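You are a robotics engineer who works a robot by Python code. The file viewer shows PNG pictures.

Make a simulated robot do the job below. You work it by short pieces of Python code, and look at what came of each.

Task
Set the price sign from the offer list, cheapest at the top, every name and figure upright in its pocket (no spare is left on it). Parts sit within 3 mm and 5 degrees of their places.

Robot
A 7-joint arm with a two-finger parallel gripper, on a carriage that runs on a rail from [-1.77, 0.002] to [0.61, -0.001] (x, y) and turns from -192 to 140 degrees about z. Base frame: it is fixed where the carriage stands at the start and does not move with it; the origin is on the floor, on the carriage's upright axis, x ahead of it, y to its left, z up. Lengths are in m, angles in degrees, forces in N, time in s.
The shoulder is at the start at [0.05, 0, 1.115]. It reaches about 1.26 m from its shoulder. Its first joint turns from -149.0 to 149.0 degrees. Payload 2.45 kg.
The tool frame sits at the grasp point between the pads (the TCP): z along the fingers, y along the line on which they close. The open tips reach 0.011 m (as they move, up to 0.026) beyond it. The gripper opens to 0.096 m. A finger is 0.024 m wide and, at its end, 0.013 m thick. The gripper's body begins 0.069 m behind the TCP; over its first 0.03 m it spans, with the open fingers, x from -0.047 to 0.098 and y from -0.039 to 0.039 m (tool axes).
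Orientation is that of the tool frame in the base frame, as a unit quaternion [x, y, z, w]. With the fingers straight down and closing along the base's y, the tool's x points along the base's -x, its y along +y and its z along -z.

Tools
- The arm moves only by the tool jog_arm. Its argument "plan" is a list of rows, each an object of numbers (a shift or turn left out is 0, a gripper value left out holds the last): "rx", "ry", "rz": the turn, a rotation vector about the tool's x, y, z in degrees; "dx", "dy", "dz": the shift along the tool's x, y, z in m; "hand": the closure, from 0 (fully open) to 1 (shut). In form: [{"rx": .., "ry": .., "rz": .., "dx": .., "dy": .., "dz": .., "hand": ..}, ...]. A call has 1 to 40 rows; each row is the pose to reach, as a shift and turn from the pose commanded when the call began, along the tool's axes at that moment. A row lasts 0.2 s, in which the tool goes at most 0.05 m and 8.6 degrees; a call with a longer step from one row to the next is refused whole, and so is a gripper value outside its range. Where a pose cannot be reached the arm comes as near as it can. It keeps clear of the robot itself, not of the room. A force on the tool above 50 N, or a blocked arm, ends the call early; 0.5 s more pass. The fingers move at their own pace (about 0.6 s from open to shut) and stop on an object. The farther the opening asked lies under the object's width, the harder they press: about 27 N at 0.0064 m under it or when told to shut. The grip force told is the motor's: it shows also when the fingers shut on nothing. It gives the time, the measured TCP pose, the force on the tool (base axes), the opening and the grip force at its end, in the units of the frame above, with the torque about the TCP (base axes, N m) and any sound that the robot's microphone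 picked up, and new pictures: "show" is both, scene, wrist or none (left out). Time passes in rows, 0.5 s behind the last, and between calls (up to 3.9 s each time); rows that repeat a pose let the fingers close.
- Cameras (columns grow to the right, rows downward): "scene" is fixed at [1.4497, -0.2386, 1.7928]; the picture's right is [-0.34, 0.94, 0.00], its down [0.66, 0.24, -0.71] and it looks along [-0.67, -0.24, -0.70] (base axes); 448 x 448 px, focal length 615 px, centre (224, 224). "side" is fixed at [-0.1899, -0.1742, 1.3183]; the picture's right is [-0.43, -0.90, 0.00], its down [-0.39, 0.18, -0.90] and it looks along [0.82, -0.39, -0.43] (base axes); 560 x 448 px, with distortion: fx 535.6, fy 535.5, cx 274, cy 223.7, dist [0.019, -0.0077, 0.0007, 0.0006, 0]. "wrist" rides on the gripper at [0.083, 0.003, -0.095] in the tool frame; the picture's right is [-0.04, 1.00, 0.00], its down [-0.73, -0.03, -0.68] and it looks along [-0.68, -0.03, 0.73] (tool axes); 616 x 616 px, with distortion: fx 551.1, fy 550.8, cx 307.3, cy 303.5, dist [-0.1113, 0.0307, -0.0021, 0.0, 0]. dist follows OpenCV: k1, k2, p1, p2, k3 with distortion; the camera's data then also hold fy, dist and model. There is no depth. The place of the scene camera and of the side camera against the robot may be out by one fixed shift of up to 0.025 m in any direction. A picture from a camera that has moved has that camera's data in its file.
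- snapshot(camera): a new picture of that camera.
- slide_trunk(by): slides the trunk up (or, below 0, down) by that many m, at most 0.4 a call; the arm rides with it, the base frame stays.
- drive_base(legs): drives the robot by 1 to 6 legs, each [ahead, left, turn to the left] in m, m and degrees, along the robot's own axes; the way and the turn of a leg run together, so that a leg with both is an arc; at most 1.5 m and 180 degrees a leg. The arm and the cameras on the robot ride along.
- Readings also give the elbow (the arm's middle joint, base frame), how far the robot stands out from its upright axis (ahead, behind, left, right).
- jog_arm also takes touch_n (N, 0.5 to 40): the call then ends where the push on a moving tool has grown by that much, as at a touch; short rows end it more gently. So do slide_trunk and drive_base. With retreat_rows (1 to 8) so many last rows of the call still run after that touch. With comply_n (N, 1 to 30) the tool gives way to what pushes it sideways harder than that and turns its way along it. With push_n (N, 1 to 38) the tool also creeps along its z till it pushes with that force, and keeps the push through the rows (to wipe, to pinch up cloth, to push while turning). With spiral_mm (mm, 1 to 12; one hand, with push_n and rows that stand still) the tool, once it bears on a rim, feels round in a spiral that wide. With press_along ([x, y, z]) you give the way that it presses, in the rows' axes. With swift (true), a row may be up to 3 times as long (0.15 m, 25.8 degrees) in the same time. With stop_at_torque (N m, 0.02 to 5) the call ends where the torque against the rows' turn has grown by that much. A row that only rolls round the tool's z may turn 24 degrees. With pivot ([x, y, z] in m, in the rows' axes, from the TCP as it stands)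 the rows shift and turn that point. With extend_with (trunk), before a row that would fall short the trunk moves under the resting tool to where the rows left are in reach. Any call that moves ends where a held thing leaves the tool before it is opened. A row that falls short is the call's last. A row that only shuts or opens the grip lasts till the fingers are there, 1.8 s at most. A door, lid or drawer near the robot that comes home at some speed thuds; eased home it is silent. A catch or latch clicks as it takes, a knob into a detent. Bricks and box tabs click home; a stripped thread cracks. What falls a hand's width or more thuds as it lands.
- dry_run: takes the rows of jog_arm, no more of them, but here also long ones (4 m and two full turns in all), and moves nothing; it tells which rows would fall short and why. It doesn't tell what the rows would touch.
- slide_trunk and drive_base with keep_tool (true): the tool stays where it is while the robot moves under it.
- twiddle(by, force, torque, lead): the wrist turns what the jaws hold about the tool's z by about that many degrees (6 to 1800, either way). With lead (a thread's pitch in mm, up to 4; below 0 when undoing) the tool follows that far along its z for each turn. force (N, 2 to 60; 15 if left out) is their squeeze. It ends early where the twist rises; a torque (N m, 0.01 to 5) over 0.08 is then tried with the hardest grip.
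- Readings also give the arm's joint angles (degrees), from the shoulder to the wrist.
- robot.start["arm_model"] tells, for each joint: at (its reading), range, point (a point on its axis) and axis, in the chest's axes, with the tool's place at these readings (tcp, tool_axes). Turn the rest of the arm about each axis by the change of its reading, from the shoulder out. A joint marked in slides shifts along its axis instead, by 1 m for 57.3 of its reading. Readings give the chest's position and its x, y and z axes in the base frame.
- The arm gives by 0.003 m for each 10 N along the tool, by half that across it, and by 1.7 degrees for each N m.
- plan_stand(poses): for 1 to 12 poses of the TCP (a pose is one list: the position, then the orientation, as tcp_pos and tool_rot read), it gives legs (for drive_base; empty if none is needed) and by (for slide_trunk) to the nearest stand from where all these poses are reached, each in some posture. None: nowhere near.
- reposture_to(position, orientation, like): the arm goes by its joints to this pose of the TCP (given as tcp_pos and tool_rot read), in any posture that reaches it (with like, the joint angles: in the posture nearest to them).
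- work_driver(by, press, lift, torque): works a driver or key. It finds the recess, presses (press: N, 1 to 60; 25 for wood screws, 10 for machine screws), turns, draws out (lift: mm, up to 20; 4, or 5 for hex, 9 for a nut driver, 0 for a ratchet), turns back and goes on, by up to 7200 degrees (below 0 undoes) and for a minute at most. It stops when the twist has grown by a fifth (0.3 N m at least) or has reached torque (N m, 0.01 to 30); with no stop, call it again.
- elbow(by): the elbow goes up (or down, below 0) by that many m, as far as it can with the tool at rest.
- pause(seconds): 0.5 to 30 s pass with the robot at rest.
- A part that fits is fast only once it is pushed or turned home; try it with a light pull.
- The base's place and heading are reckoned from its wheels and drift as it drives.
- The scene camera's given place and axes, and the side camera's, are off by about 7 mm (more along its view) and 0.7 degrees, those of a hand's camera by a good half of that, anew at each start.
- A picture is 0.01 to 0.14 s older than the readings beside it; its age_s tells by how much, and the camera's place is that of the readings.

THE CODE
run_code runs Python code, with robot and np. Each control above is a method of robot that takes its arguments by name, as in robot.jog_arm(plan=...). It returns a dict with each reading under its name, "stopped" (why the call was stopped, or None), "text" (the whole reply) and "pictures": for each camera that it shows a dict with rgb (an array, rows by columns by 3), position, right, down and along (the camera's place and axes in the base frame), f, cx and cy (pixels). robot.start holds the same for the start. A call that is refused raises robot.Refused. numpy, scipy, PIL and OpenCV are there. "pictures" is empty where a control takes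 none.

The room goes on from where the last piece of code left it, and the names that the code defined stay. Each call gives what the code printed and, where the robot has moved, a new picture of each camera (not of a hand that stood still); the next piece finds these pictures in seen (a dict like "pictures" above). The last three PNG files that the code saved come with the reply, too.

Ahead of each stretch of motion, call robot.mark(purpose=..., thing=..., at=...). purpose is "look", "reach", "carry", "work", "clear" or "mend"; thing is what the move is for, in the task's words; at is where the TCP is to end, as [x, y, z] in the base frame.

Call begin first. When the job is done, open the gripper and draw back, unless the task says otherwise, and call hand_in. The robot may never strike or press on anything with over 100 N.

Request:
begin()

```text
The code runs in /workdir/runs/start0.
time: 0.0
tcp_pos: [0.8824, -0.2389, 1.1356]
tool_rot: [0.0, 1.0, 0.0, 0.0]
wrist_force: [0.0, -0.3, 0.5]
wrist_torque: [0.04, 0.01, 0.0]
opening: 0.0959
gripper_force: 0.0
joint angles: [16.1, 105.3, 12.5, 12.5, 0.0, -105.3, -16.1]
elbow: [0.7887, -0.2104, 1.3287]
trunk travel left (down, up): [-0.62, 0.09]
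robot x, y, heading: [-0.0016, 0.0009, 0.1]
stands out: [0.928, 1.98, 0.249, 0.309]
chest position: [0.0009, 0.0001, 1.1153]
chest axes: [[1.0, 0.0, 0.0], [0.0, 1.0, 0.0], [0.0, 0.0, 1.0]]
at 0 s; pictures: scene, wrist, side
```

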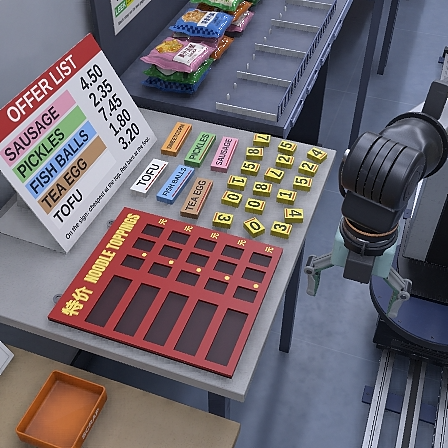

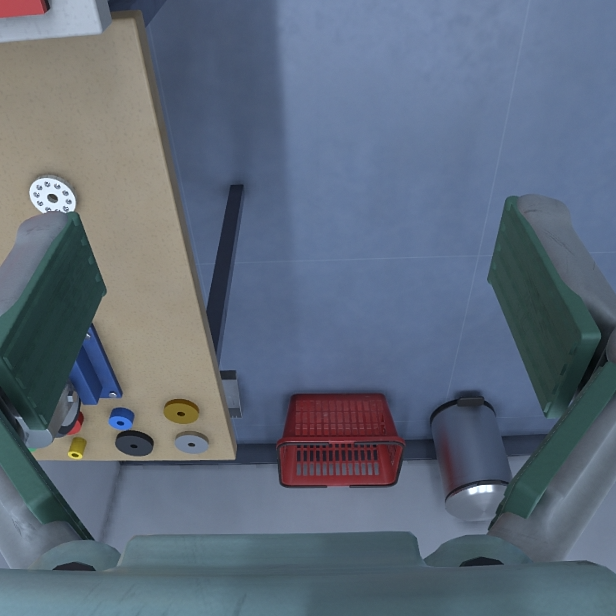

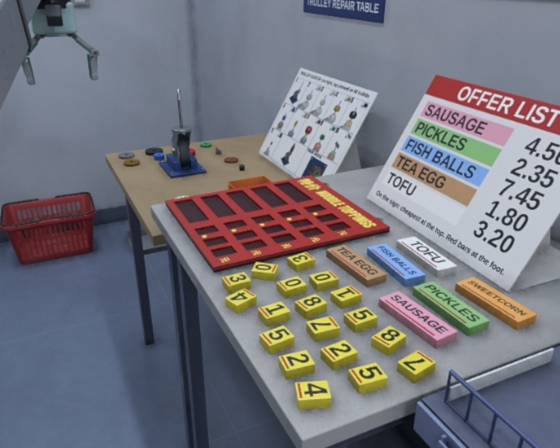

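```python
import cv2, json
from PIL import Image
print(robot.start.keys())
print(robot.start['text'])
print(robot.start['arm_model'])
for k,p in robot.start['pictures'].items():
    print(k,{a:(b if a!='rgb' else b.shape) for a,b in p.items()})
P=robot.start['pictures']
def up(rgb,box,s,name):
    x0,y0,x1,y1=box
    im=Image.fromarray(rgb[y0:y1,x0:x1]).resize(((x1-x0)*s,(y1-y0)*s),Image.LANCZOS); im.save(name)
up(P['scene']['rgb'],(0,20,350,400),3,'a.png')
up(P['side']['rgb'],(140,60,560,448),3,'b.png')
```

```text
dict_keys(['stopped', 'text', 'time', 'tcp_pos', 'tool_rot', 'wrist_force', 'wrist_torque', 'opening', 'gripper_force', 'joint angles', 'elbow', 'trunk travel left (down, up)', 'robot x, y, heading', 'stands out', 'chest position', 'chest axes', 'pictures', 'arm_model'])
time: 0.0
tcp_pos: [0.8824, -0.2389, 1.1356]
tool_rot: [0.0, 1.0, 0.0, 0.0]
wrist_force: [0.0, -0.3, 0.5]
wrist_torque: [0.04, 0.01, 0.0]
opening: 0.0959
gripper_force: 0.0
joint angles: [16.1, 105.3, 12.5, 12.5, 0.0, -105.3, -16.1]
elbow: [0.7887, -0.2104, 1.3287]
trunk travel left (down, up): [-0.62, 0.09]
robot x, y, heading: [-0.0016, 0.0009, 0.1]
stands out: [0.928, 1.98, 0.249, 0.309]
chest position: [0.0009, 0.0001, 1.1153]
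chest axes: [[1.0, 0.0, 0.0], [0.0, 1.0, 0.0], [0.0, 0.0, 1.0]]
{'at': [16.08, 105.34, 12.52, 12.52, 0.0, -105.34, -16.08], 'range': [[-147.0, 147.0], [38.0, 138.0], [0.0, 17.0], [0.0, 17.0], [-164.0, 164.0], [-115.0, 115.0], [-172.0, 172.0]], 'point': [[0.05, 0.0, -0.13], [0.05, 0.0, 0.0], [0.5676, -0.1492, 0.1478], [0.7886, -0.2129, 0.2109], [0.7886, -0.2129, 0.2109], [0.8813, -0.2396, 0.2374], [0.8813, -0.2396, 0.1724]], 'axis': [[0.0, 0.0, -1.0], [-0.277, -0.9609, 0.0], [0.9266, -0.2671, 0.2646], [0.9266, -0.2671, 0.2646], [0.9266, -0.2671, 0.2646], [-0.277, -0.9609, 0.0], [0.0, 0.0, -1.0]], 'slides': [False, False, True, True, False, False, False], 'tcp': [0.8813, -0.2396, 0.0208], 'tool_axes': [[-1.0, 0.0001, 0.0], [0.0001, 1.0, 0.0], [0.0, 0.0, -1.0]]}
scene {'position': array([ 1.4497, -0.2386,  1.7928]), 'right': array([-0.3429,  0.9394,  0.    ]), 'down': array([ 0.6592,  0.2407, -0.7124]), 'along': array([-0.6692, -0.2443, -0.7018]), 'f': 615.4, 'cx': 224.0, 'cy': 224.0, 'age_s': 0.016, 'rgb': (448, 448, 3)}
wrist {'position': array([ 0.7992, -0.2364,  1.2303]), 'right': array([ 3.860e-02,  9.993e-01, -6.000e-04]), 'down': array([ 0.733 , -0.0279,  0.6797]), 'along': array([ 0.6791, -0.0268, -0.7336]), 'f': 551.1, 'cx': 307.3, 'cy': 303.5, 'fy': 550.8, 'dist': array([-0.1113,  0.0307, -0.0021,  0.    ,  0.    ]), 'model': 'radial', 'age_s': 0.036, 'rgb': (616, 616, 3)}
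side {'position': array([-0.1899, -0.1742,  1.3183]), 'right': array([-0.4268, -0.9043,  0.    ]), 'down': array([-0.3898,  0.1839, -0.9024]), 'along': array([ 0.816 , -0.3851, -0.431 ]), 'f': 535.6, 'cx': 274.0, 'cy': 223.7, 'fy': 535.5, 'dist': array([ 0.019 , -0.0077,  0.0007,  0.0006,  0.    ]), 'model': 'radial', 'age_s': 0.033, 'rgb': (448, 560, 3)}
at 0 s; pictures: a.png, b.png
```

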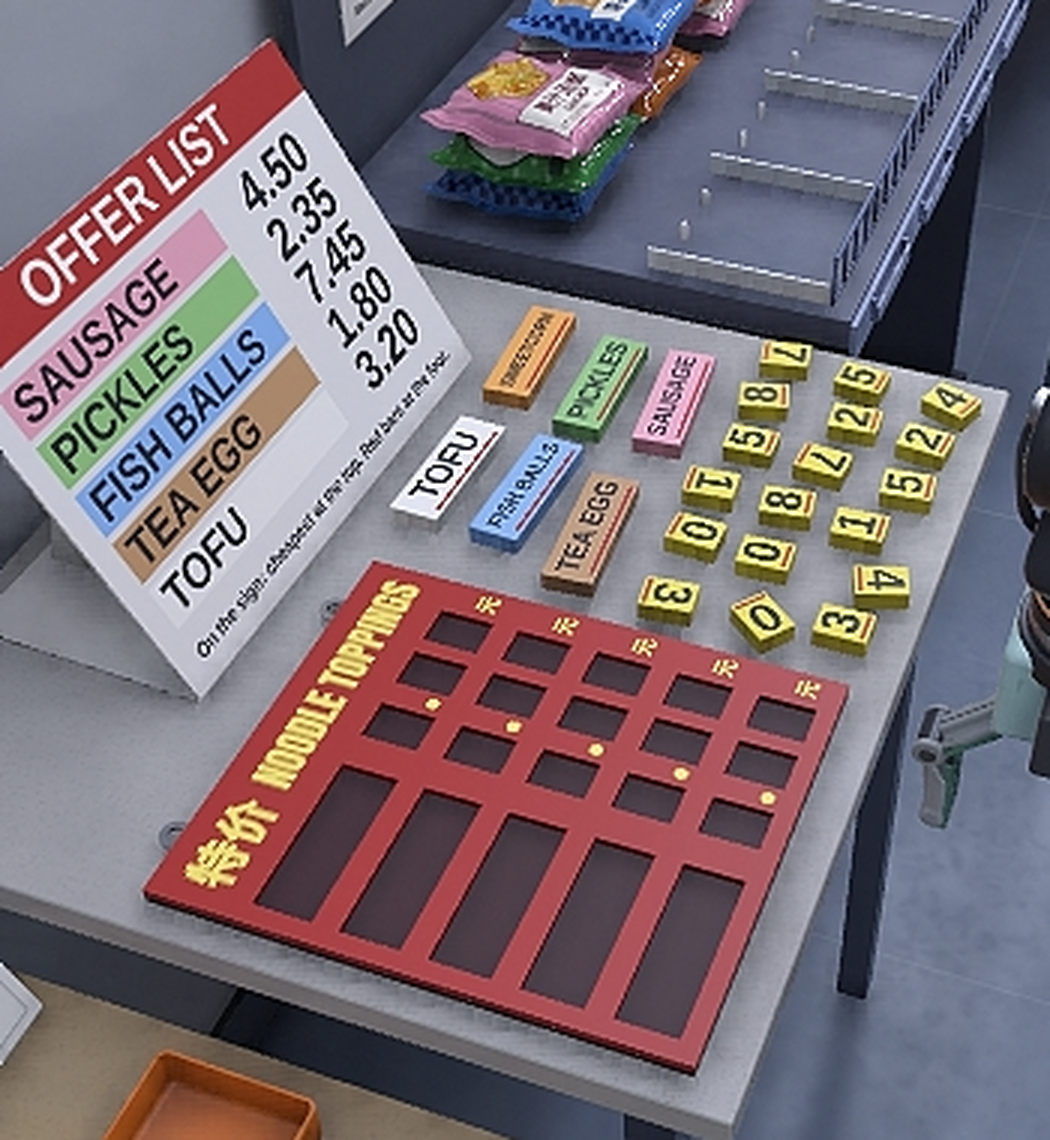

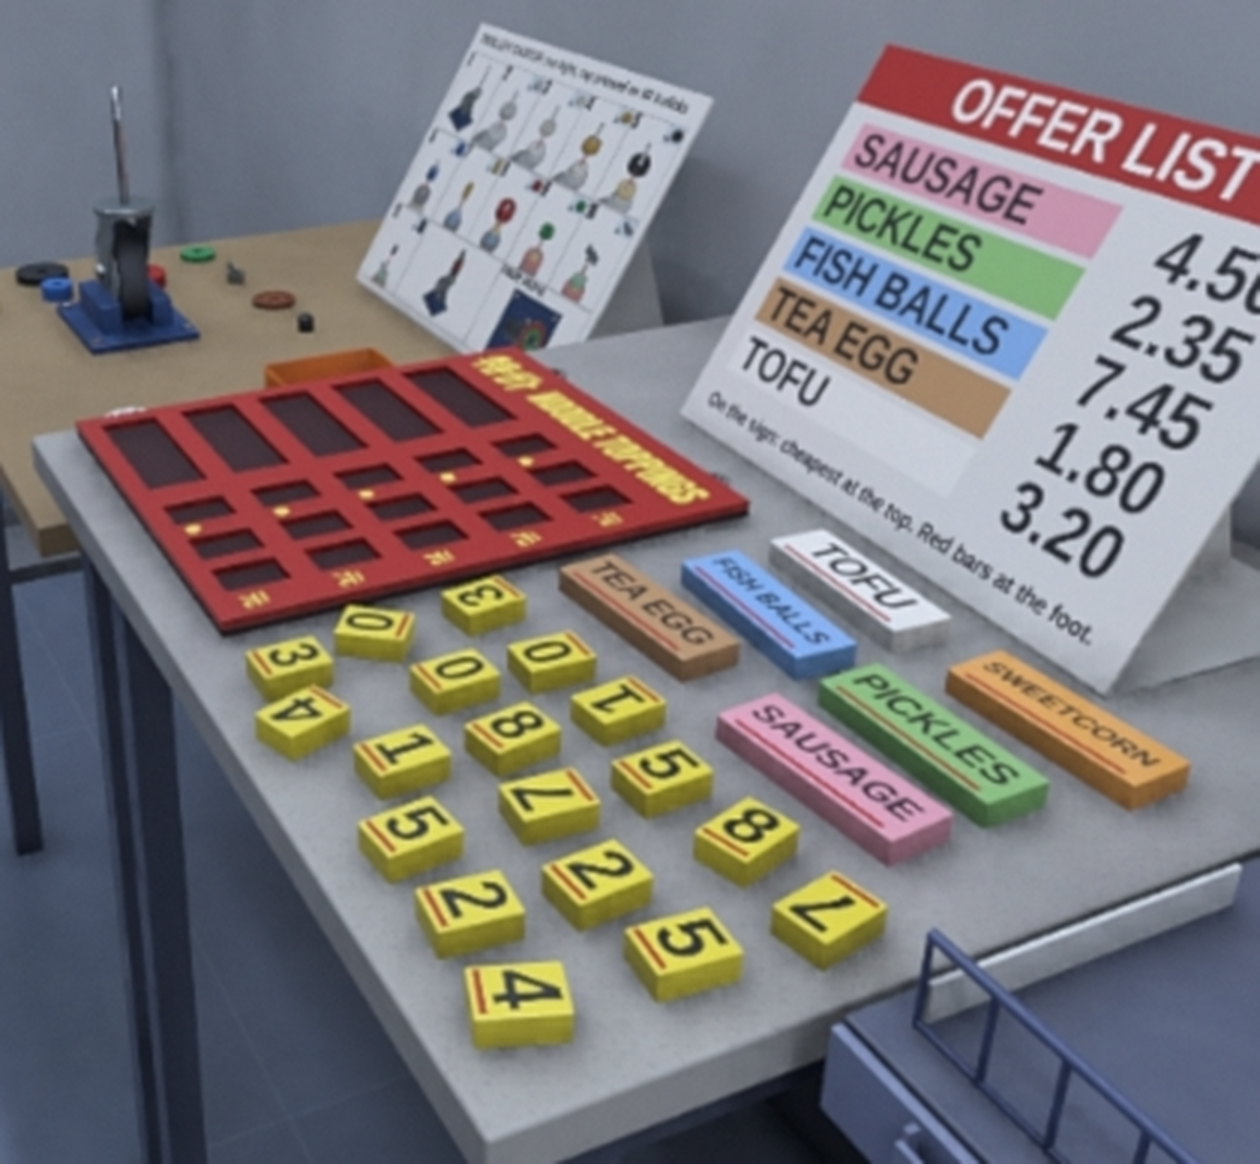

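```python
def avg(cam,n=8):
    ps=[robot.snapshot(camera=cam)['pictures'][cam] for _ in range(n)]
    p=dict(ps[-1]); p['rgb']=np.mean([q['rgb'].astype(float) for q in ps],0).round().astype(np.uint8); return p
S0=avg('scene'); D0=avg('side')
def K(p): return np.array([[p['f'],0,p['cx']],[0,p.get('fy',p['f']),p['cy']],[0,0,1.]])
def dist(p): return np.array(p.get('dist',np.zeros(5)),float)
def Rc(p): return np.array([p['right'],p['down'],p['along']]).T
def ray(p,uv):
    uv=np.array(uv,float).reshape(-1,1,2)
    n=cv2.undistortPointsIter(uv,K(p),dist(p),None,None,(cv2.TERM_CRITERIA_COUNT|cv2.TERM_CRITERIA_EPS,50,1e-9)).reshape(-1,2)
    d=np.c_[n,np.ones(len(n))]@Rc(p).T
    return d/np.linalg.norm(d,axis=1)[:,None]
def onz(p,uv,z):
    d=ray(p,uv); o=np.array(p['position']); return o+d*((z-o[2])/d[:,2])[:,None]
def proj(p,X):
    X=np.array(X,float).reshape(-1,3)
    c=(X-p['position'])@Rc(p)
    return cv2.projectPoints(c,np.zeros(3),np.zeros(3),K(p),dist(p))[0].reshape(-1,2)
def tri(obs):
    A=np.zeros((3,3));b=np.zeros(3)
    for p,uv in obs:
        d=ray(p,uv)[0];M=np.eye(3)-np.outer(d,d);A+=M;b+=M@p['position']
    X=np.linalg.solve(A,b)
    return X,[np.round(proj(p,X)[0]-uv,1) for p,uv in obs]
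a=lambda u,v:np.array([u/3-.5,v/3+20-.5]); b=lambda u,v:np.array([u/3+140-.5,v/3+60-.5])
for n,(pa,pb) in dict(TR=((374,562),(748,502)),BR=((849,686),(221,622)),BL=((697,1064),(77,421)),t4=((952,402),(519,988)),t7=((786,355),(829,905)),t3=((669,597),(484,595))).items():
    print(n,tri([(S0,a(*pa)),(D0,b(*pb))]))
up(S0['rgb'],(120,110,340,260),6,'a.png')
up(D0['rgb'],(200,220,550,420),4,'b.png')
```

```text
TR (array([ 0.58083126, -0.79216942,  0.85372135]), [array([0.5, 0.6]), array([ 0.7, -0.5])])
BR (array([ 0.58030629, -0.42378405,  0.85316581]), [array([0.9, 0.6]), array([ 1.2, -0.5])])
BL (array([ 0.90093104, -0.42359544,  0.85518524]), [array([0.4, 0.3]), array([ 0.4, -0.1])])
t4 (array([ 0.24601693, -0.43367652,  0.85460208]), [array([0.6, 0.5]), array([ 1.3, -0.7])])
t7 (array([ 0.23307887, -0.58032741,  0.85521976]), [array([0.5, 0.6]), array([ 1.3, -0.8])])
t3 (array([ 0.54106171, -0.57287144,  0.8548656 ]), [array([0.4, 0.4]), array([ 0.6, -0.3])])
at 0 s; pictures: a.png, b.png
```

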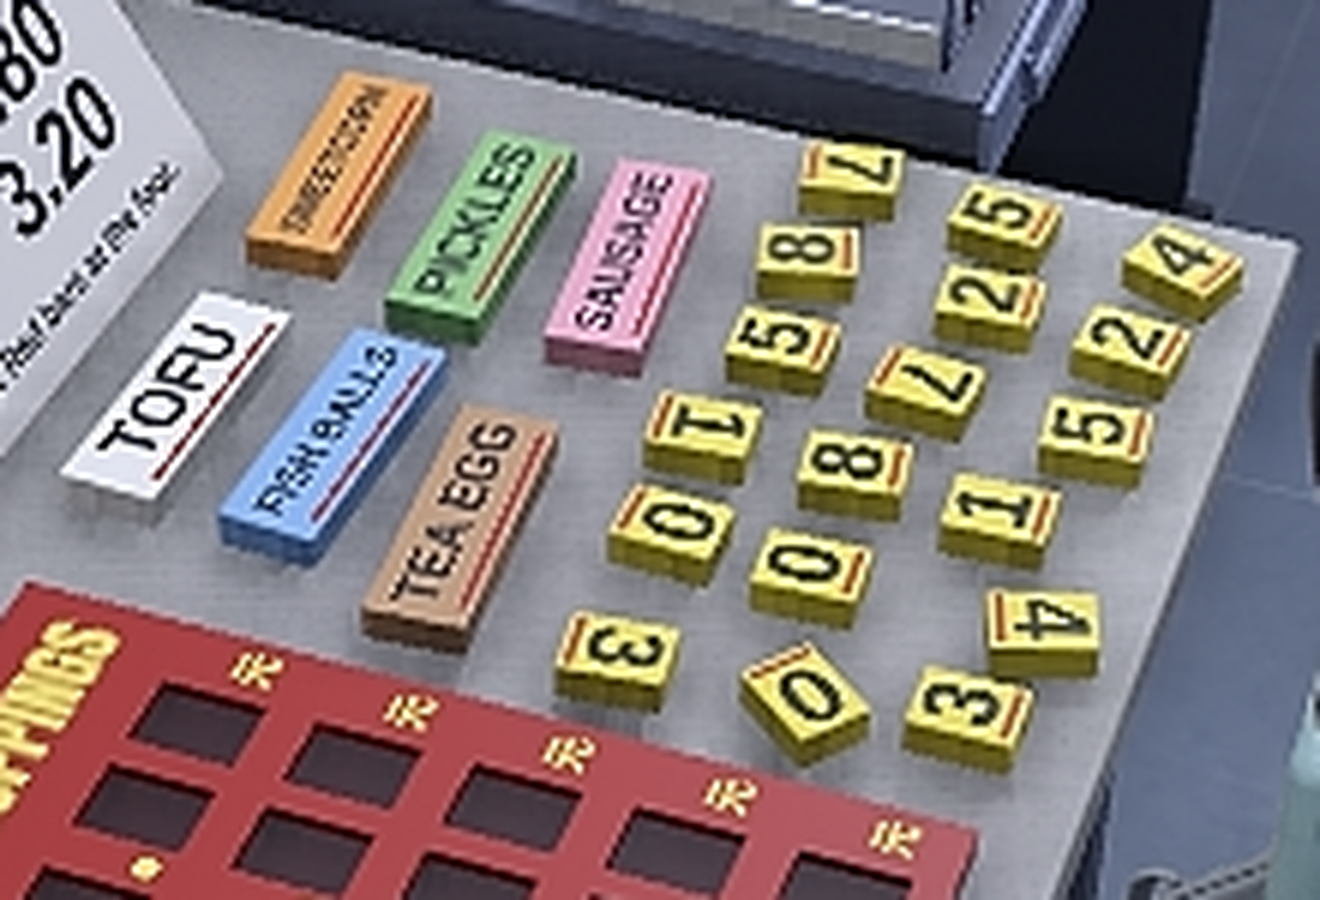

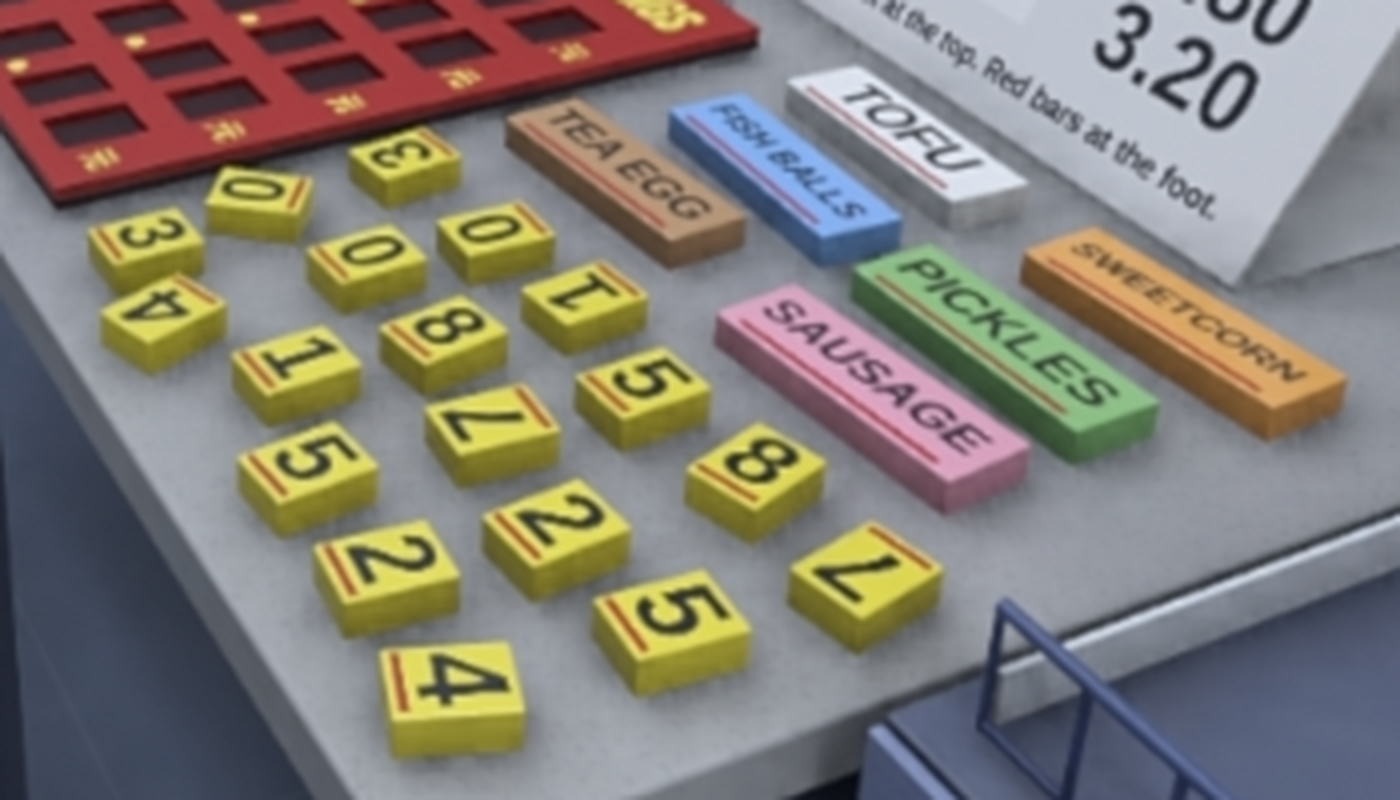

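```python
def ortho(p,z,x0,x1,y0,y1,res=0.0005,grid=0.05):
    # picture as the reader of the sign sees it: right=-x, down=+y
    xs=np.arange(x1,x0,-res); ys=np.arange(y0,y1,res)
    X,Y=np.meshgrid(xs,ys)
    P3=np.stack([X,Y,np.full_like(X,z)],-1).reshape(-1,3)
    c=(P3-p['position'])@Rc(p)
    xn=c[:,0]/c[:,2]; yn=c[:,1]/c[:,2]; r2=xn*xn+yn*yn
    k1,k2,p1,p2,k3=dist(p); g=1+k1*r2+k2*r2*r2
    u=(xn*g+2*p1*xn*yn+p2*(r2+2*xn*xn))*p['f']+p['cx']; v=(yn*g+p1*(r2+2*yn*yn)+2*p2*xn*yn)*p.get('fy',p['f'])+p['cy']
    bad=(c[:,2]<0.01)|(r2>1.2); u[bad]=-10; v[bad]=-10
    im=cv2.remap(p['rgb'],u.reshape(X.shape).astype(np.float32),v.reshape(X.shape).astype(np.float32),cv2.INTER_CUBIC)
    if grid:
        for gx in np.arange(np.ceil(x0/grid)*grid,x1,grid):
            i=int(round((x1-gx)/res)); cv2.line(im,(i,0),(i,12),(0,255,255),1); cv2.putText(im,'%.2f'%gx,(i-16,26),0,0.45,(0,255,255),1)
        for gy in np.arange(np.ceil(y0/grid)*grid,y1,grid):
            j=int(round((gy-y0)/res)); cv2.line(im,(0,j),(12,j),(0,255,255),1); cv2.putText(im,'%.2f'%gy,(14,j+4),0,0.45,(0,255,255),1)
    return im
Image.fromarray(ortho(S0,0.855,0.18,0.94,-0.9,-0.38)).save('a.png')
Image.fromarray(ortho(D0,0.855,0.18,0.94,-0.9,-0.38)).save('b.png')
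for n,(pa,pb) in dict(listBL=((197,699),(681,411)),listBR=((471,357),(1109,692)),tableFL=((737,1122),(34,438)),tableFR=((1008,390),(487,1146))).items():
    print(n,tri([(S0,a(*pa)),(D0,b(*pb))]))
print(ray(S0,a(272,39)),ray(D0,b(886,44)))
```

```text
listBL (array([ 0.74282308, -0.84899026,  0.84757305]), [array([0.4, 0.5]), array([ 0.4, -0.3])])
listBR (array([ 0.31609548, -0.83481924,  0.84678235]), [array([0.2, 0.4]), array([ 0.6, -0.4])])
tableFL (array([ 0.91941647, -0.39350217,  0.83939338]), [array([-0.1, -0.1]), array([-0.1,  0. ])])
tableFR (array([ 0.19407628, -0.39435612,  0.83809442]), [array([1.5, 0.9]), array([ 3.5, -1.8])])
[[-0.74767522 -0.48940411 -0.44884895]] [[ 0.73760235 -0.65443866 -0.16629136]]
at 0 s; pictures: a.png, b.png
```

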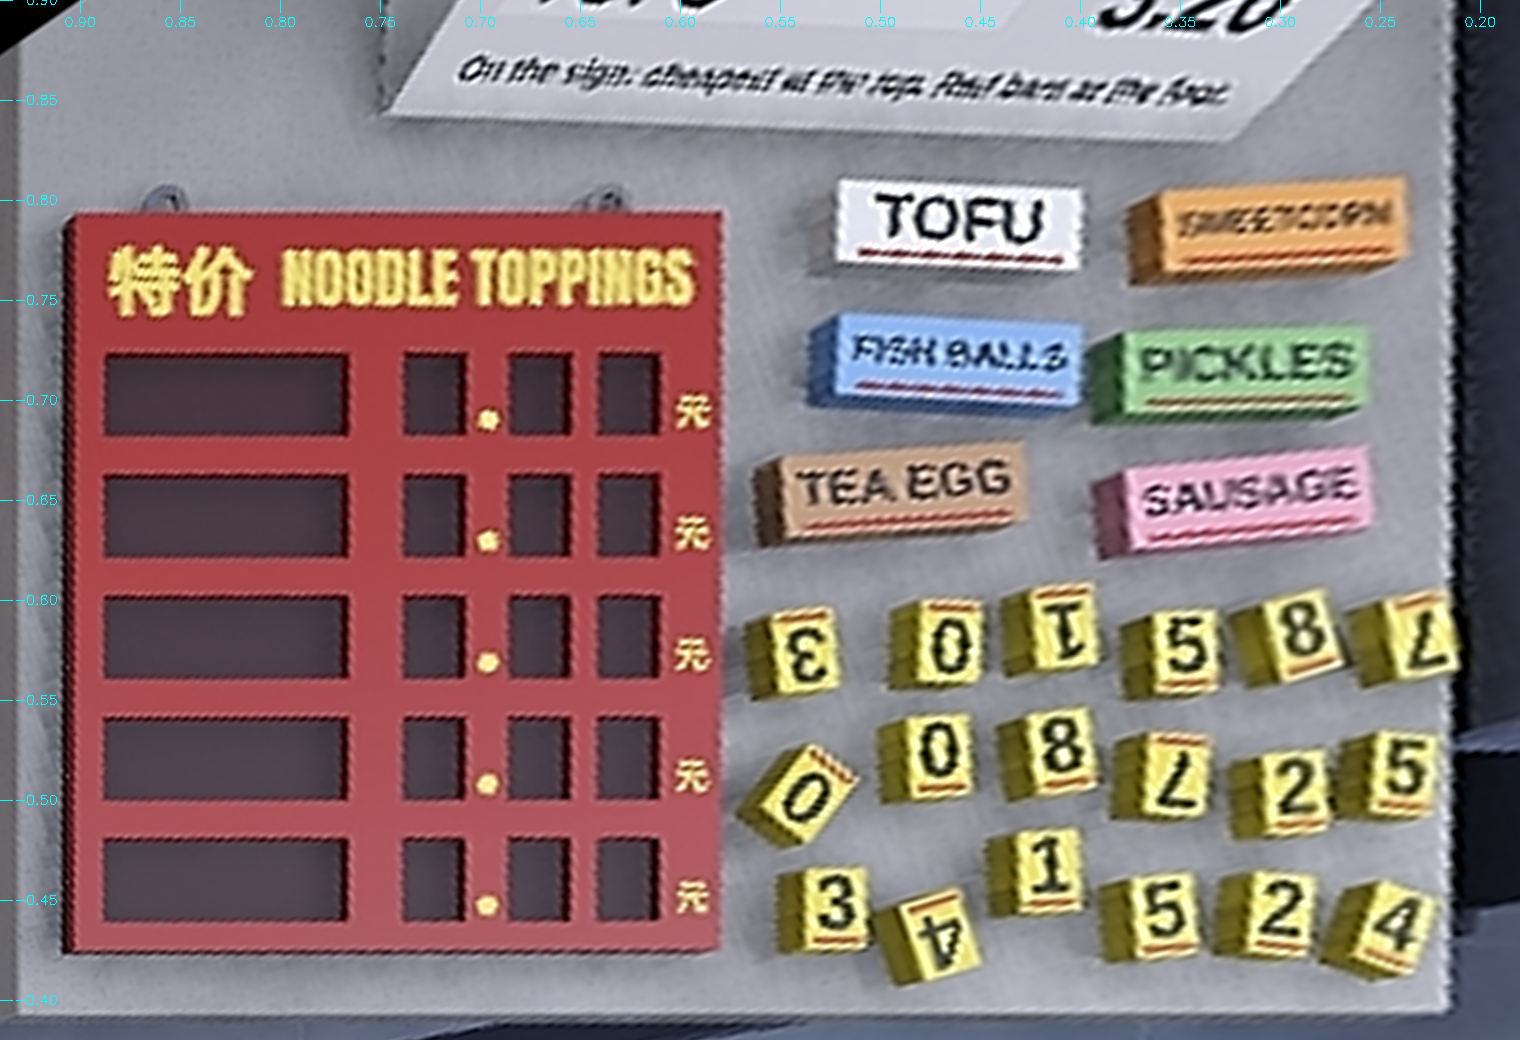

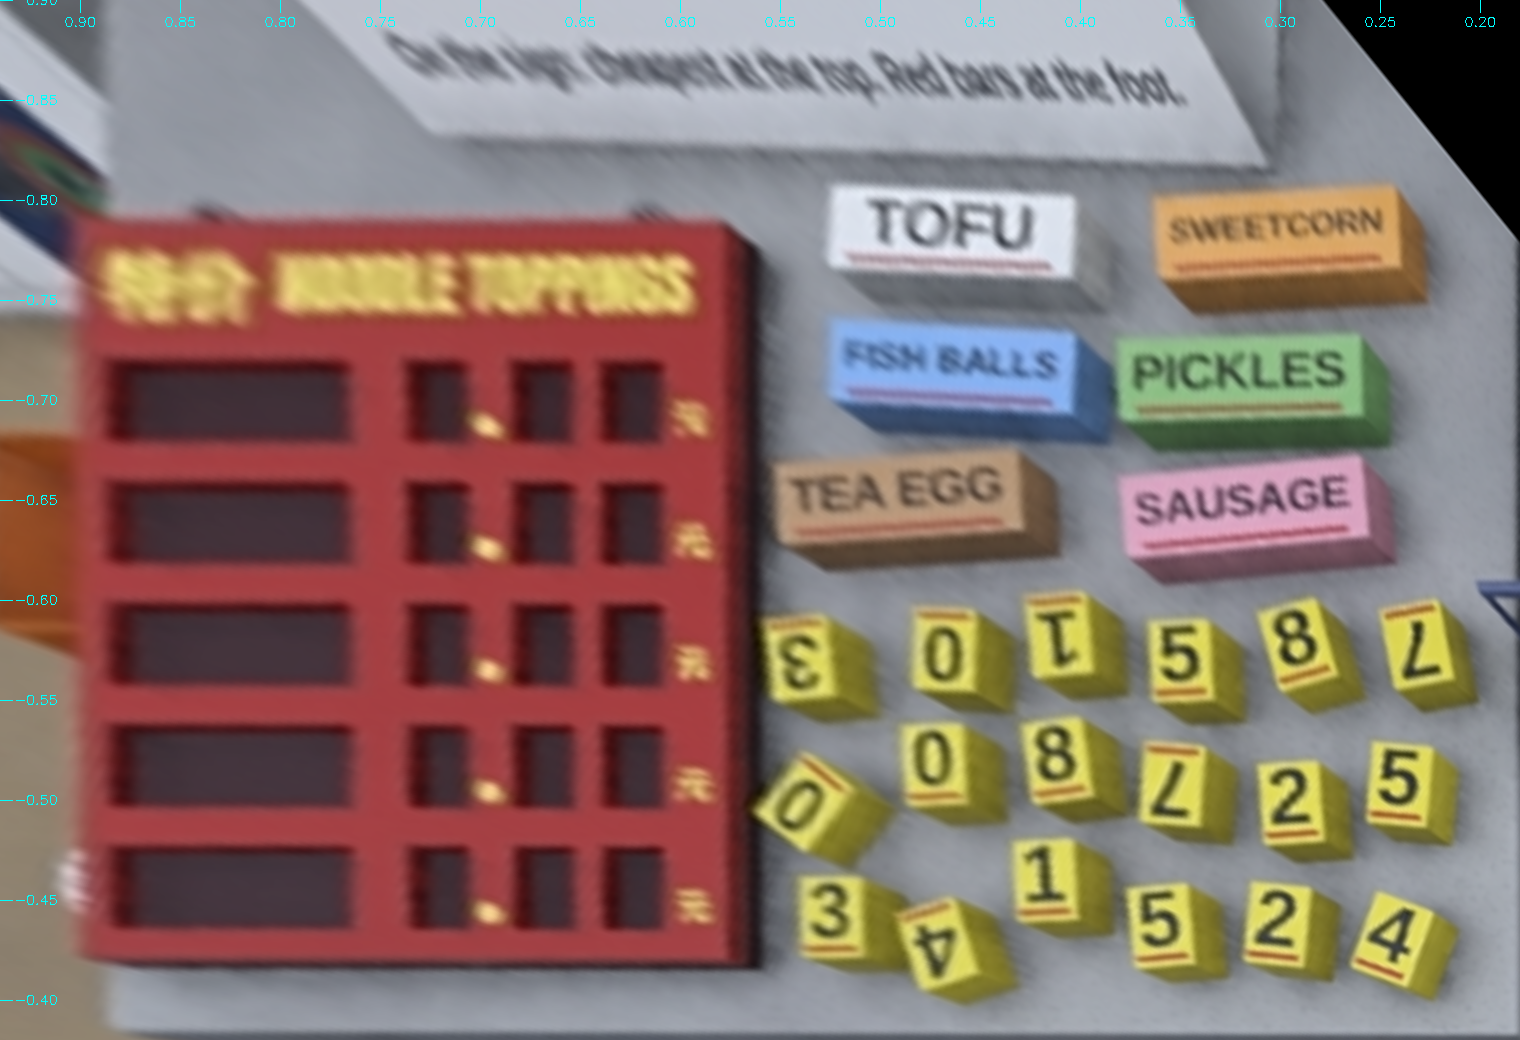

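```python
from scipy.spatial.transform import Rotation as Rot
T=np.array(robot.start['tcp_pos'])
def crop_mark(p,box,s,pts):
    x0,y0,x1,y1=box
    im=cv2.resize(p['rgb'][y0:y1,x0:x1],None,fx=s,fy=s,interpolation=cv2.INTER_CUBIC)
    for u,v in proj(p,pts): cv2.circle(im,(int((u-x0+.5)*s),int((v-y0+.5)*s)),3,(255,0,0),-1)
    return im
pts=[T+[dx,dy,-0.011] for dx in(-.012,.012) for dy in(-.048,.048)]
Image.fromarray(np.hstack([crop_mark(S0,(295,230,420,330),6,pts),crop_mark(D0,(0,0,125,100),6,pts)])).save('a.png')
W0=avg('wrist',4)
Image.fromarray(crop_mark(W0,(0,0,616,450),2,pts+[[0.9009,-0.4236,0.854],[0.9194,-0.3935,0.841]])).save('b.png')
q=[0,1,0,0]
print(robot.plan_stand(poses=[[0.827,-0.702,0.88]+q,[0.827,-0.702,0.93]+q,[0.246,-0.434,0.87]+q,[0.3,-0.44,0.87]+q,[0.46,-0.79,0.87]+q]))
for X in ([0.827,-0.702,0.88],[0.84,-0.715,0.88],[0.246,-0.434,0.87],[0.23,-0.415,0.87]):
    d=np.array(X)-T
    print(robot.dry_run(plan=[dict(dx=-d[0],dy=d[1],dz=-d[2])])['text'])
```

```text
{'stopped': None, 'text': 'legs: [[0.45, -0.0005, 0.0]]\nby: 0.0', 'legs': [[0.45, -0.0005, 0.0]], 'by': 0.0, 'pictures': {}}
every row is in reach
would fall short: row 1 (row 1: joint 3, 4 at its end (1 is at the shoulder); short by 0.022 m and 0.0 degrees; no clear posture reaches the last pose from here; it does with the tool turned by [-21.0, -21.0, 0.0] degrees about the base axes; with extend_with the robot looks for a place from which the rows are in reach)
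every row is in reach
would fall short: row 1 (row 1: joint 3, 4 at its end (1 is at the shoulder); short by 0.061 m and 0.0 degrees; the last pose is in reach with the trunk moved by -0.15 m; with extend_with the robot looks for a place from which the rows are in reach)
at 0 s; pictures: scene, wrist, side, a.png, b.png
```

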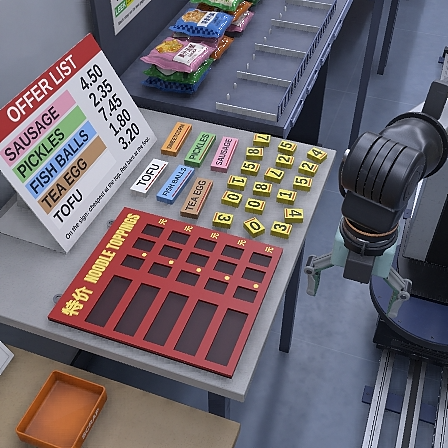

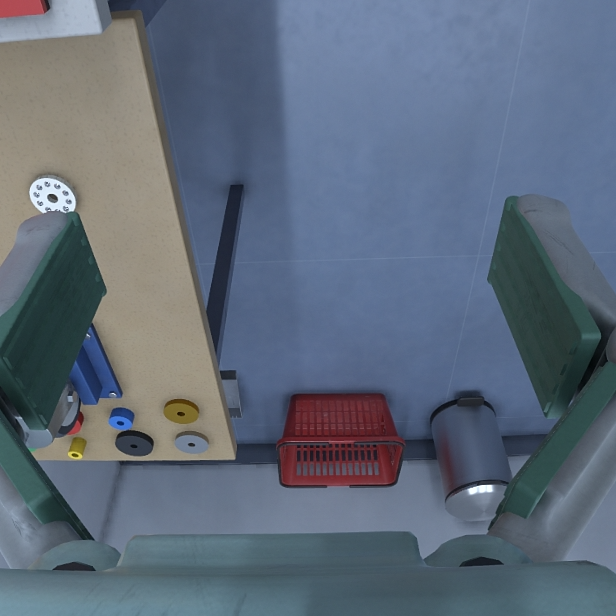

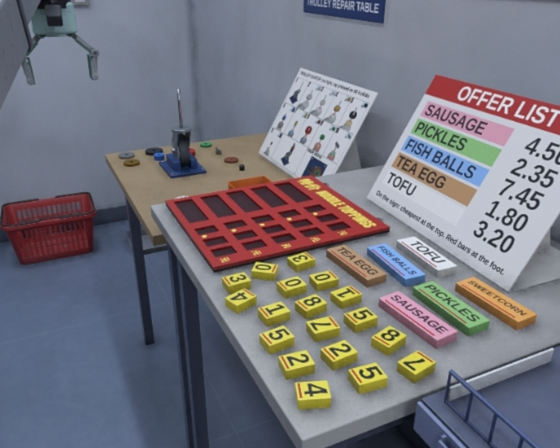

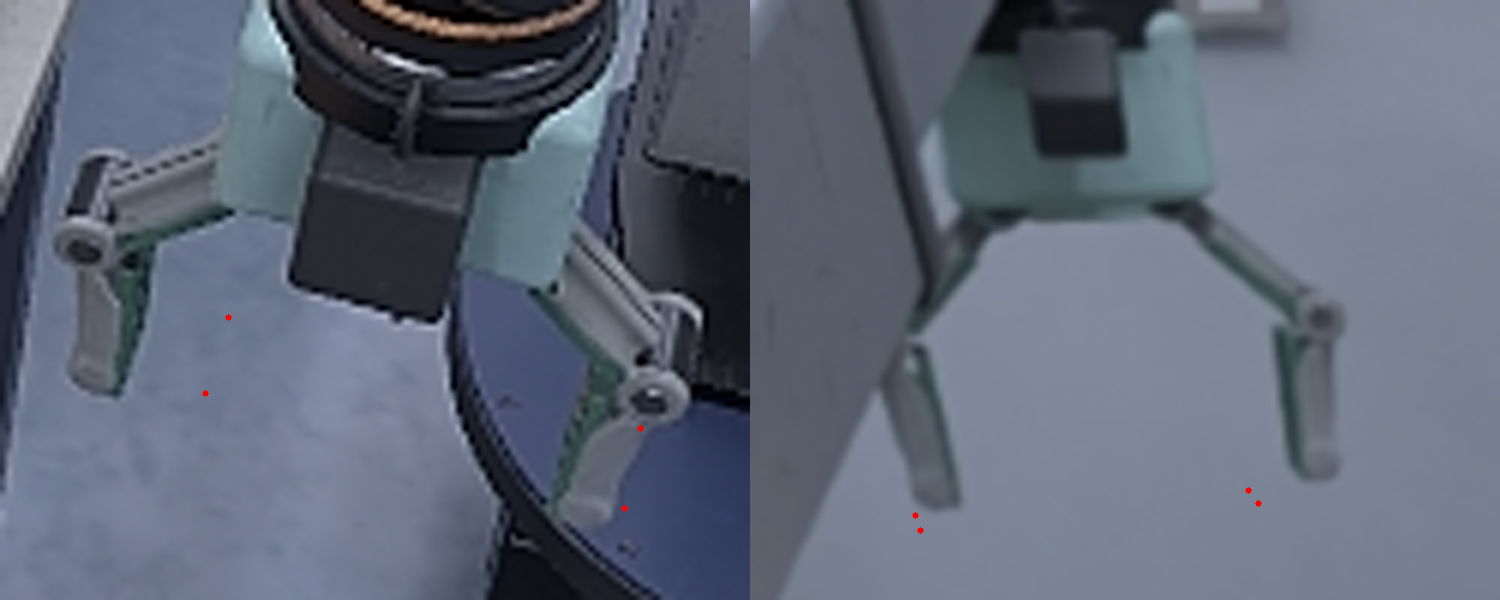

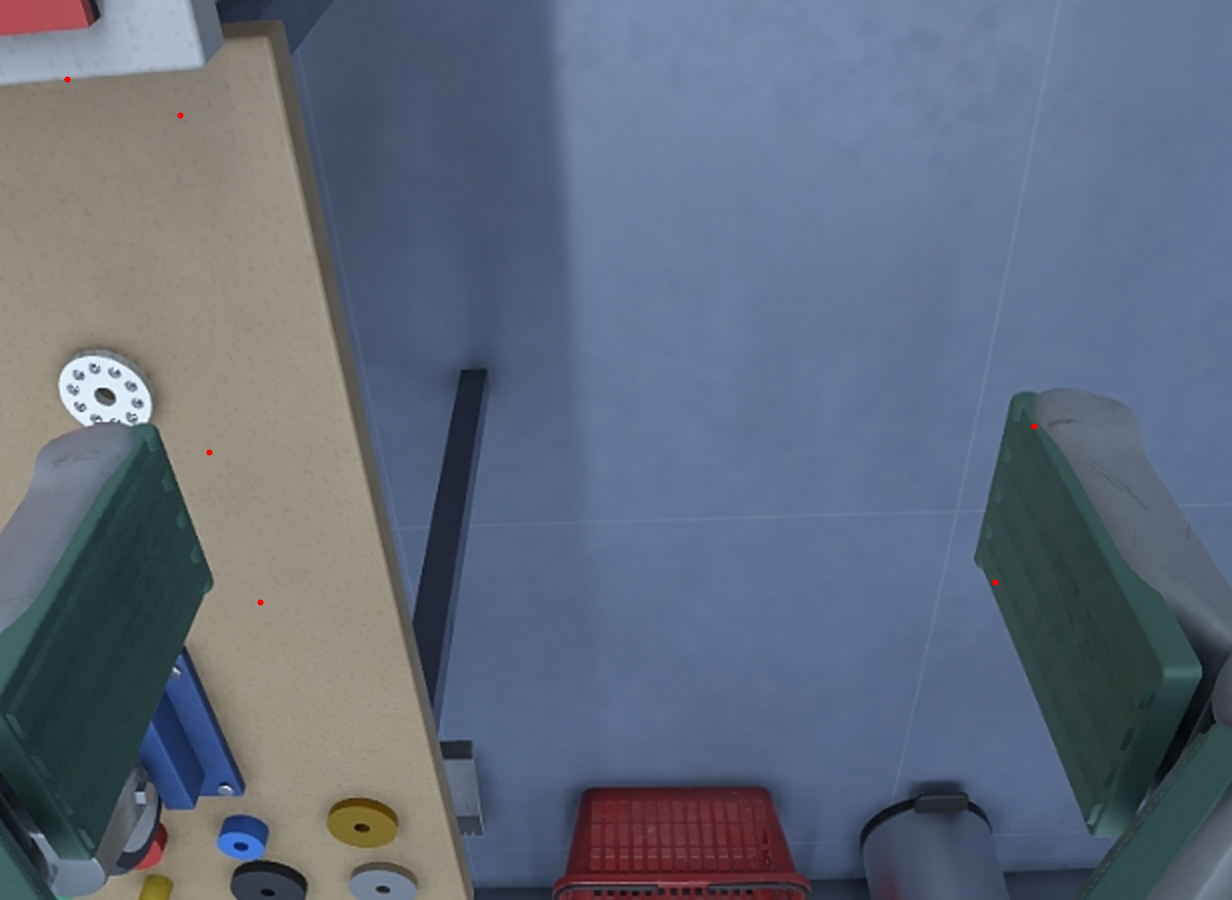

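```python
ca=lambda u,v:np.array([u/6+295-.5,v/6+230-.5]); cb=lambda u,v:np.array([(u-750)/6-.5,v/6-.5])
print(tri([(S0,ca(122,396)),(D0,cb(1292,465))]), T+[.012,-.048,-.011])
print(tri([(S0,ca(552,512)),(D0,cb(957,490))]), T+[.012,.048,-.011])
print(onz(W0,[[44.5,13]],0.845),onz(W0,[[102,33]],0.833))
def reach(X):
    d=np.array(X)-T
    return robot.dry_run(plan=[dict(dx=-d[0],dy=d[1],dz=-d[2])])['text']
for r in (0.45,0.46,0.47,0.48,0.49,0.50):
    for z in (0.86,0.92):
        print(r,z,reach([0.05+r*np.cos(1.15),-r*np.sin(1.15),z])[:150])
for r in (1.03,1.04,1.05,1.06):
    print(r,reach([0.05+r*np.cos(.73),-r*np.sin(.73),0.87])[:150])
```

```text
(array([ 0.90608459, -0.30337618,  1.12948152]), [array([0.6, 0.3]), array([ 0.5, -0.1])]) [ 0.8944 -0.2869  1.1246]
(array([ 0.90507416, -0.20505944,  1.12935297]), [array([0.9, 0.3]), array([ 0.7, -0.1])]) [ 0.8944 -0.1909  1.1246]
[[ 0.88721667 -0.41452179  0.845     ]] [[ 0.90607161 -0.38344874  0.833     ]]
0.45 0.86 would fall short: row 1 (row 1: joint 3, 4 at its end (1 is at the shoulder); short by 0.072 m and 0.0 degrees; the last pose is in reach with the tru
0.45 0.92 would fall short: row 1 (row 1: joint 3, 4 at its end (1 is at the shoulder); short by 0.059 m and 0.0 degrees; the last pose is in reach with the tru
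0.46 0.86 would fall short: row 1 (row 1: joint 3, 4 at its end (1 is at the shoulder); short by 0.024 m and 0.0 degrees; the last pose is in reach with the tru
0.46 0.92 would fall short: row 1 (row 1: joint 3, 4 at its end (1 is at the shoulder); short by 0.024 m and 0.0 degrees; the last pose is in reach with the tru
0.47 0.86 every row is in reach
0.47 0.92 every row is in reach
0.48 0.86 every row is in reach
0.48 0.92 every row is in reach
0.49 0.86 every row is in reach
0.49 0.92 every row is in reach
0.5 0.86 every row is in reach
0.5 0.92 every row is in reach
1.03 every row is in reach
1.04 every row is in reach
1.05 every row is in reach
1.06 would fall short: row 1 (row 1: joint 3, 4 at its end (1 is at the shoulder); short by 0.012 m and 0.0 degrees; no clear posture reaches the last pose
at 0 s; pictures: scene, wrist, side
```

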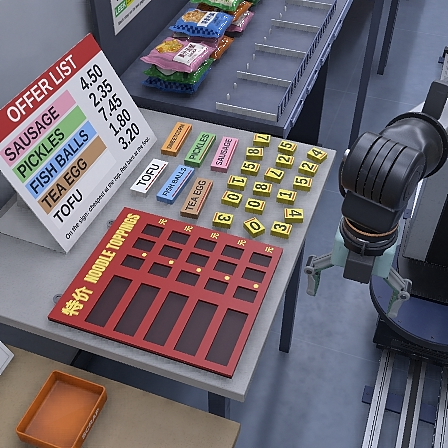

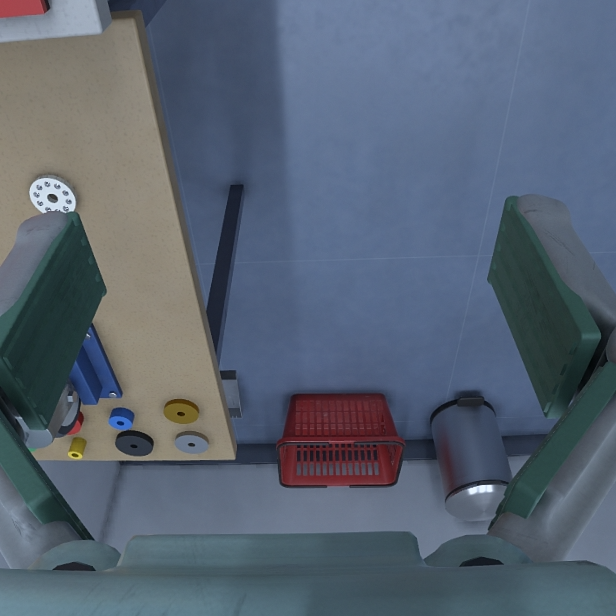

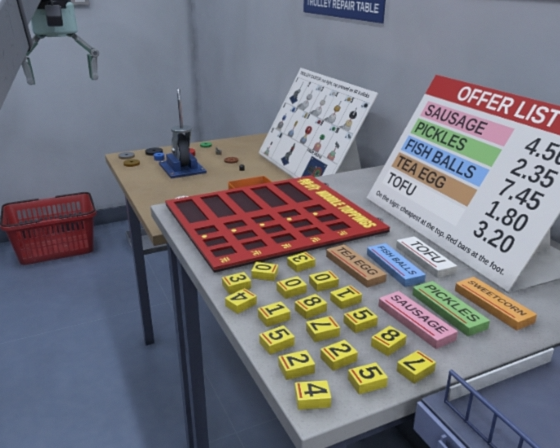

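```python
SH=np.array([-0.011,0.015,-0.005])
R0=Rot.from_quat([0,1,0,0])
def RY(yaw): return Rot.from_euler('z',yaw,degrees=True)*R0
cmd=dict(p=np.array(robot.start['tcp_pos'],float),R=R0,yaw=0.0,hand=0.0)
LOG=[]
def rows_for(poses):
    rows=[]
    for p,yaw,h in poses:
        d=cmd['R'].inv().apply(np.array(p)-cmd['p']); rv=(cmd['R'].inv()*RY(yaw)).as_rotvec(degrees=True)
        r=dict(dx=float(d[0]),dy=float(d[1]),dz=float(d[2]),rx=float(rv[0]),ry=float(rv[1]),rz=float(rv[2]))
        if h is not None: r['hand']=float(h)
        rows.append(r)
    return rows
def yaw_of(q): return (Rot.from_quat(q)*R0.inv()).as_euler('xyz',degrees=True)
def brief(r):
    print('t',r['time'],'stop',r['stopped'],'| tcp',r['tcp_pos'],'err mm',np.round((np.array(r['tcp_pos'])-cmd['p'])*1e3,1),'rpy',np.round(yaw_of(r['tool_rot']),2),'F',r['wrist_force'],'M',r['wrist_torque'],'open',r['opening'],'grip',r['gripper_force'],'j',r['joint angles'],'chest z',r['chest position'][2],[l for l in r['text'].split('\n') if 'sound' in l.lower() or 'heard' in l.lower()])
def run(poses,**kw):
    r=robot.jog_arm(plan=rows_for(poses),**kw); LOG.append(r)
    p,yaw,h=poses[-1]
    if r['stopped'] is None:
        cmd.update(p=np.array(p,float),R=RY(yaw),yaw=yaw)
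    else:
        cmd.update(p=np.array(r['tcp_pos'],float),R=Rot.from_quat(r['tool_rot']))
        y=yaw_of(r['tool_rot'])[2]; cmd['yaw']=y+360*round((yaw-y)/360)
    hs=[q[2] for q in poses if q[2] is not None]
    if hs: cmd['hand']=hs[-1]
    brief(r); return r
def ease(n):
    t=np.arange(1,n+1)/n; return t*t*(3-2*t)
def line(p,yaw,n,hand=None):
    p=np.array(p,float)
    return [(cmd['p']+(p-cmd['p'])*s,cmd['yaw']+(yaw-cmd['yaw'])*s,hand) for s in ease(n)]
H=lambda o:1-o/0.096
VIEWS=[]
def look(r,n=3):
    p=avg('wrist',n); p['tcp']=np.array(r['tcp_pos'],float); p['q']=np.array(r['tool_rot'],float); p['open']=r['opening']; p['cmd']=(cmd['p'].copy(),cmd['yaw']); VIEWS.append(p); return p
W0.update(tcp=T,q=np.array([0,1,0,0.]),open=0.0959)
tgt=[0.478,-0.637,0.995]
robot.mark(purpose='reach',thing='TEA EGG name',at=[0.478,-0.637,0.866])
r=run(line(tgt,3.7,19,H(0.052)))
V1=look(r)
print({k:v for k,v in V1.items() if k!='rgb'})
```

```text
t 4.3 stop None | tcp [0.4783, -0.6363, 0.9941] err mm [ 0.3  0.7 -0.9] rpy [ 0.1  -0.35  3.78] F [0.3, -0.3, -0.5] M [-0.02, 0.01, 0.01] open 0.0516 grip 0.0 j [56.2, 97.2, 9.0, 9.0, 0.2, -97.1, -60.0] chest z 1.1153 []
{'position': array([ 0.3956, -0.6402,  1.0907]), 'right': array([-2.540e-02,  9.997e-01,  8.000e-04]), 'down': array([0.7309, 0.018 , 0.6822]), 'along': array([ 0.682 ,  0.0178, -0.7312]), 'f': 551.1, 'cx': 307.3, 'cy': 303.5, 'fy': 550.8, 'dist': array([-0.1113,  0.0307, -0.0021,  0.    ,  0.    ]), 'model': 'radial', 'age_s': 0.036, 'tcp': array([ 0.4783, -0.6363,  0.9941]), 'q': array([-0.033,  0.999,  0.001,  0.003]), 'open': 0.0516, 'cmd': (array([ 0.478, -0.637,  0.995]), np.float64(3.7))}
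at 4 s; pictures: scene, wrist, side
```

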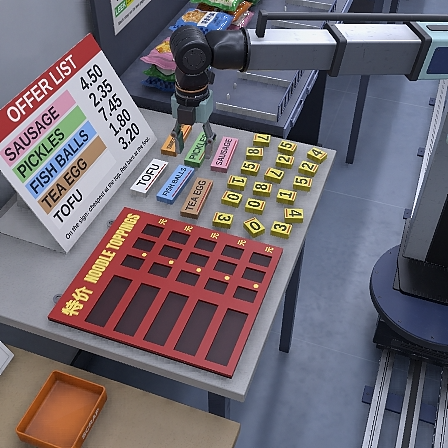

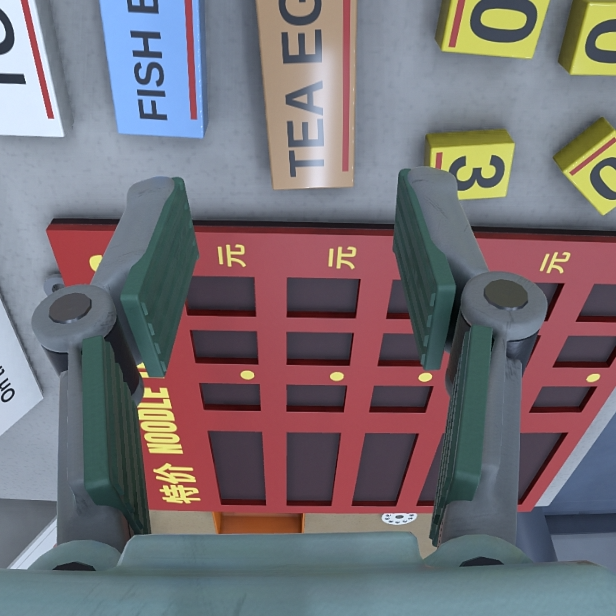

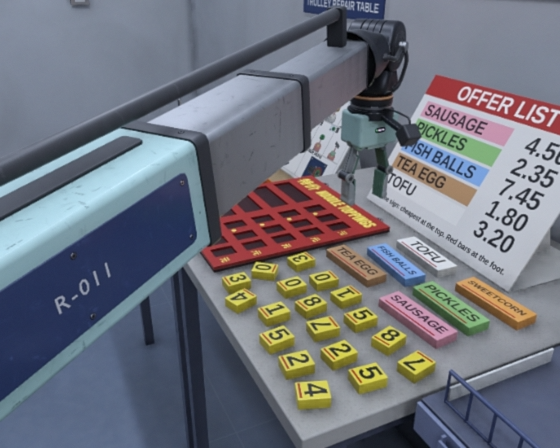

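```python
Image.fromarray(ortho(V1,0.850,0.42,0.92,-0.83,-0.38,res=0.0004)).save('a.png')
up(V1['rgb'],(100,130,500,400),4,'b.png')
print(onz(V1,[[273,188],[353,186],[256,0],[357,0]],0.852))
```

```text
[[ 0.5401285  -0.65342887  0.852     ]
 [ 0.53797515 -0.61373951  0.852     ]
 [ 0.45305059 -0.6590772   0.852     ]
 [ 0.45203896 -0.61872709  0.852     ]]
at 4 s; pictures: a.png, b.png
```

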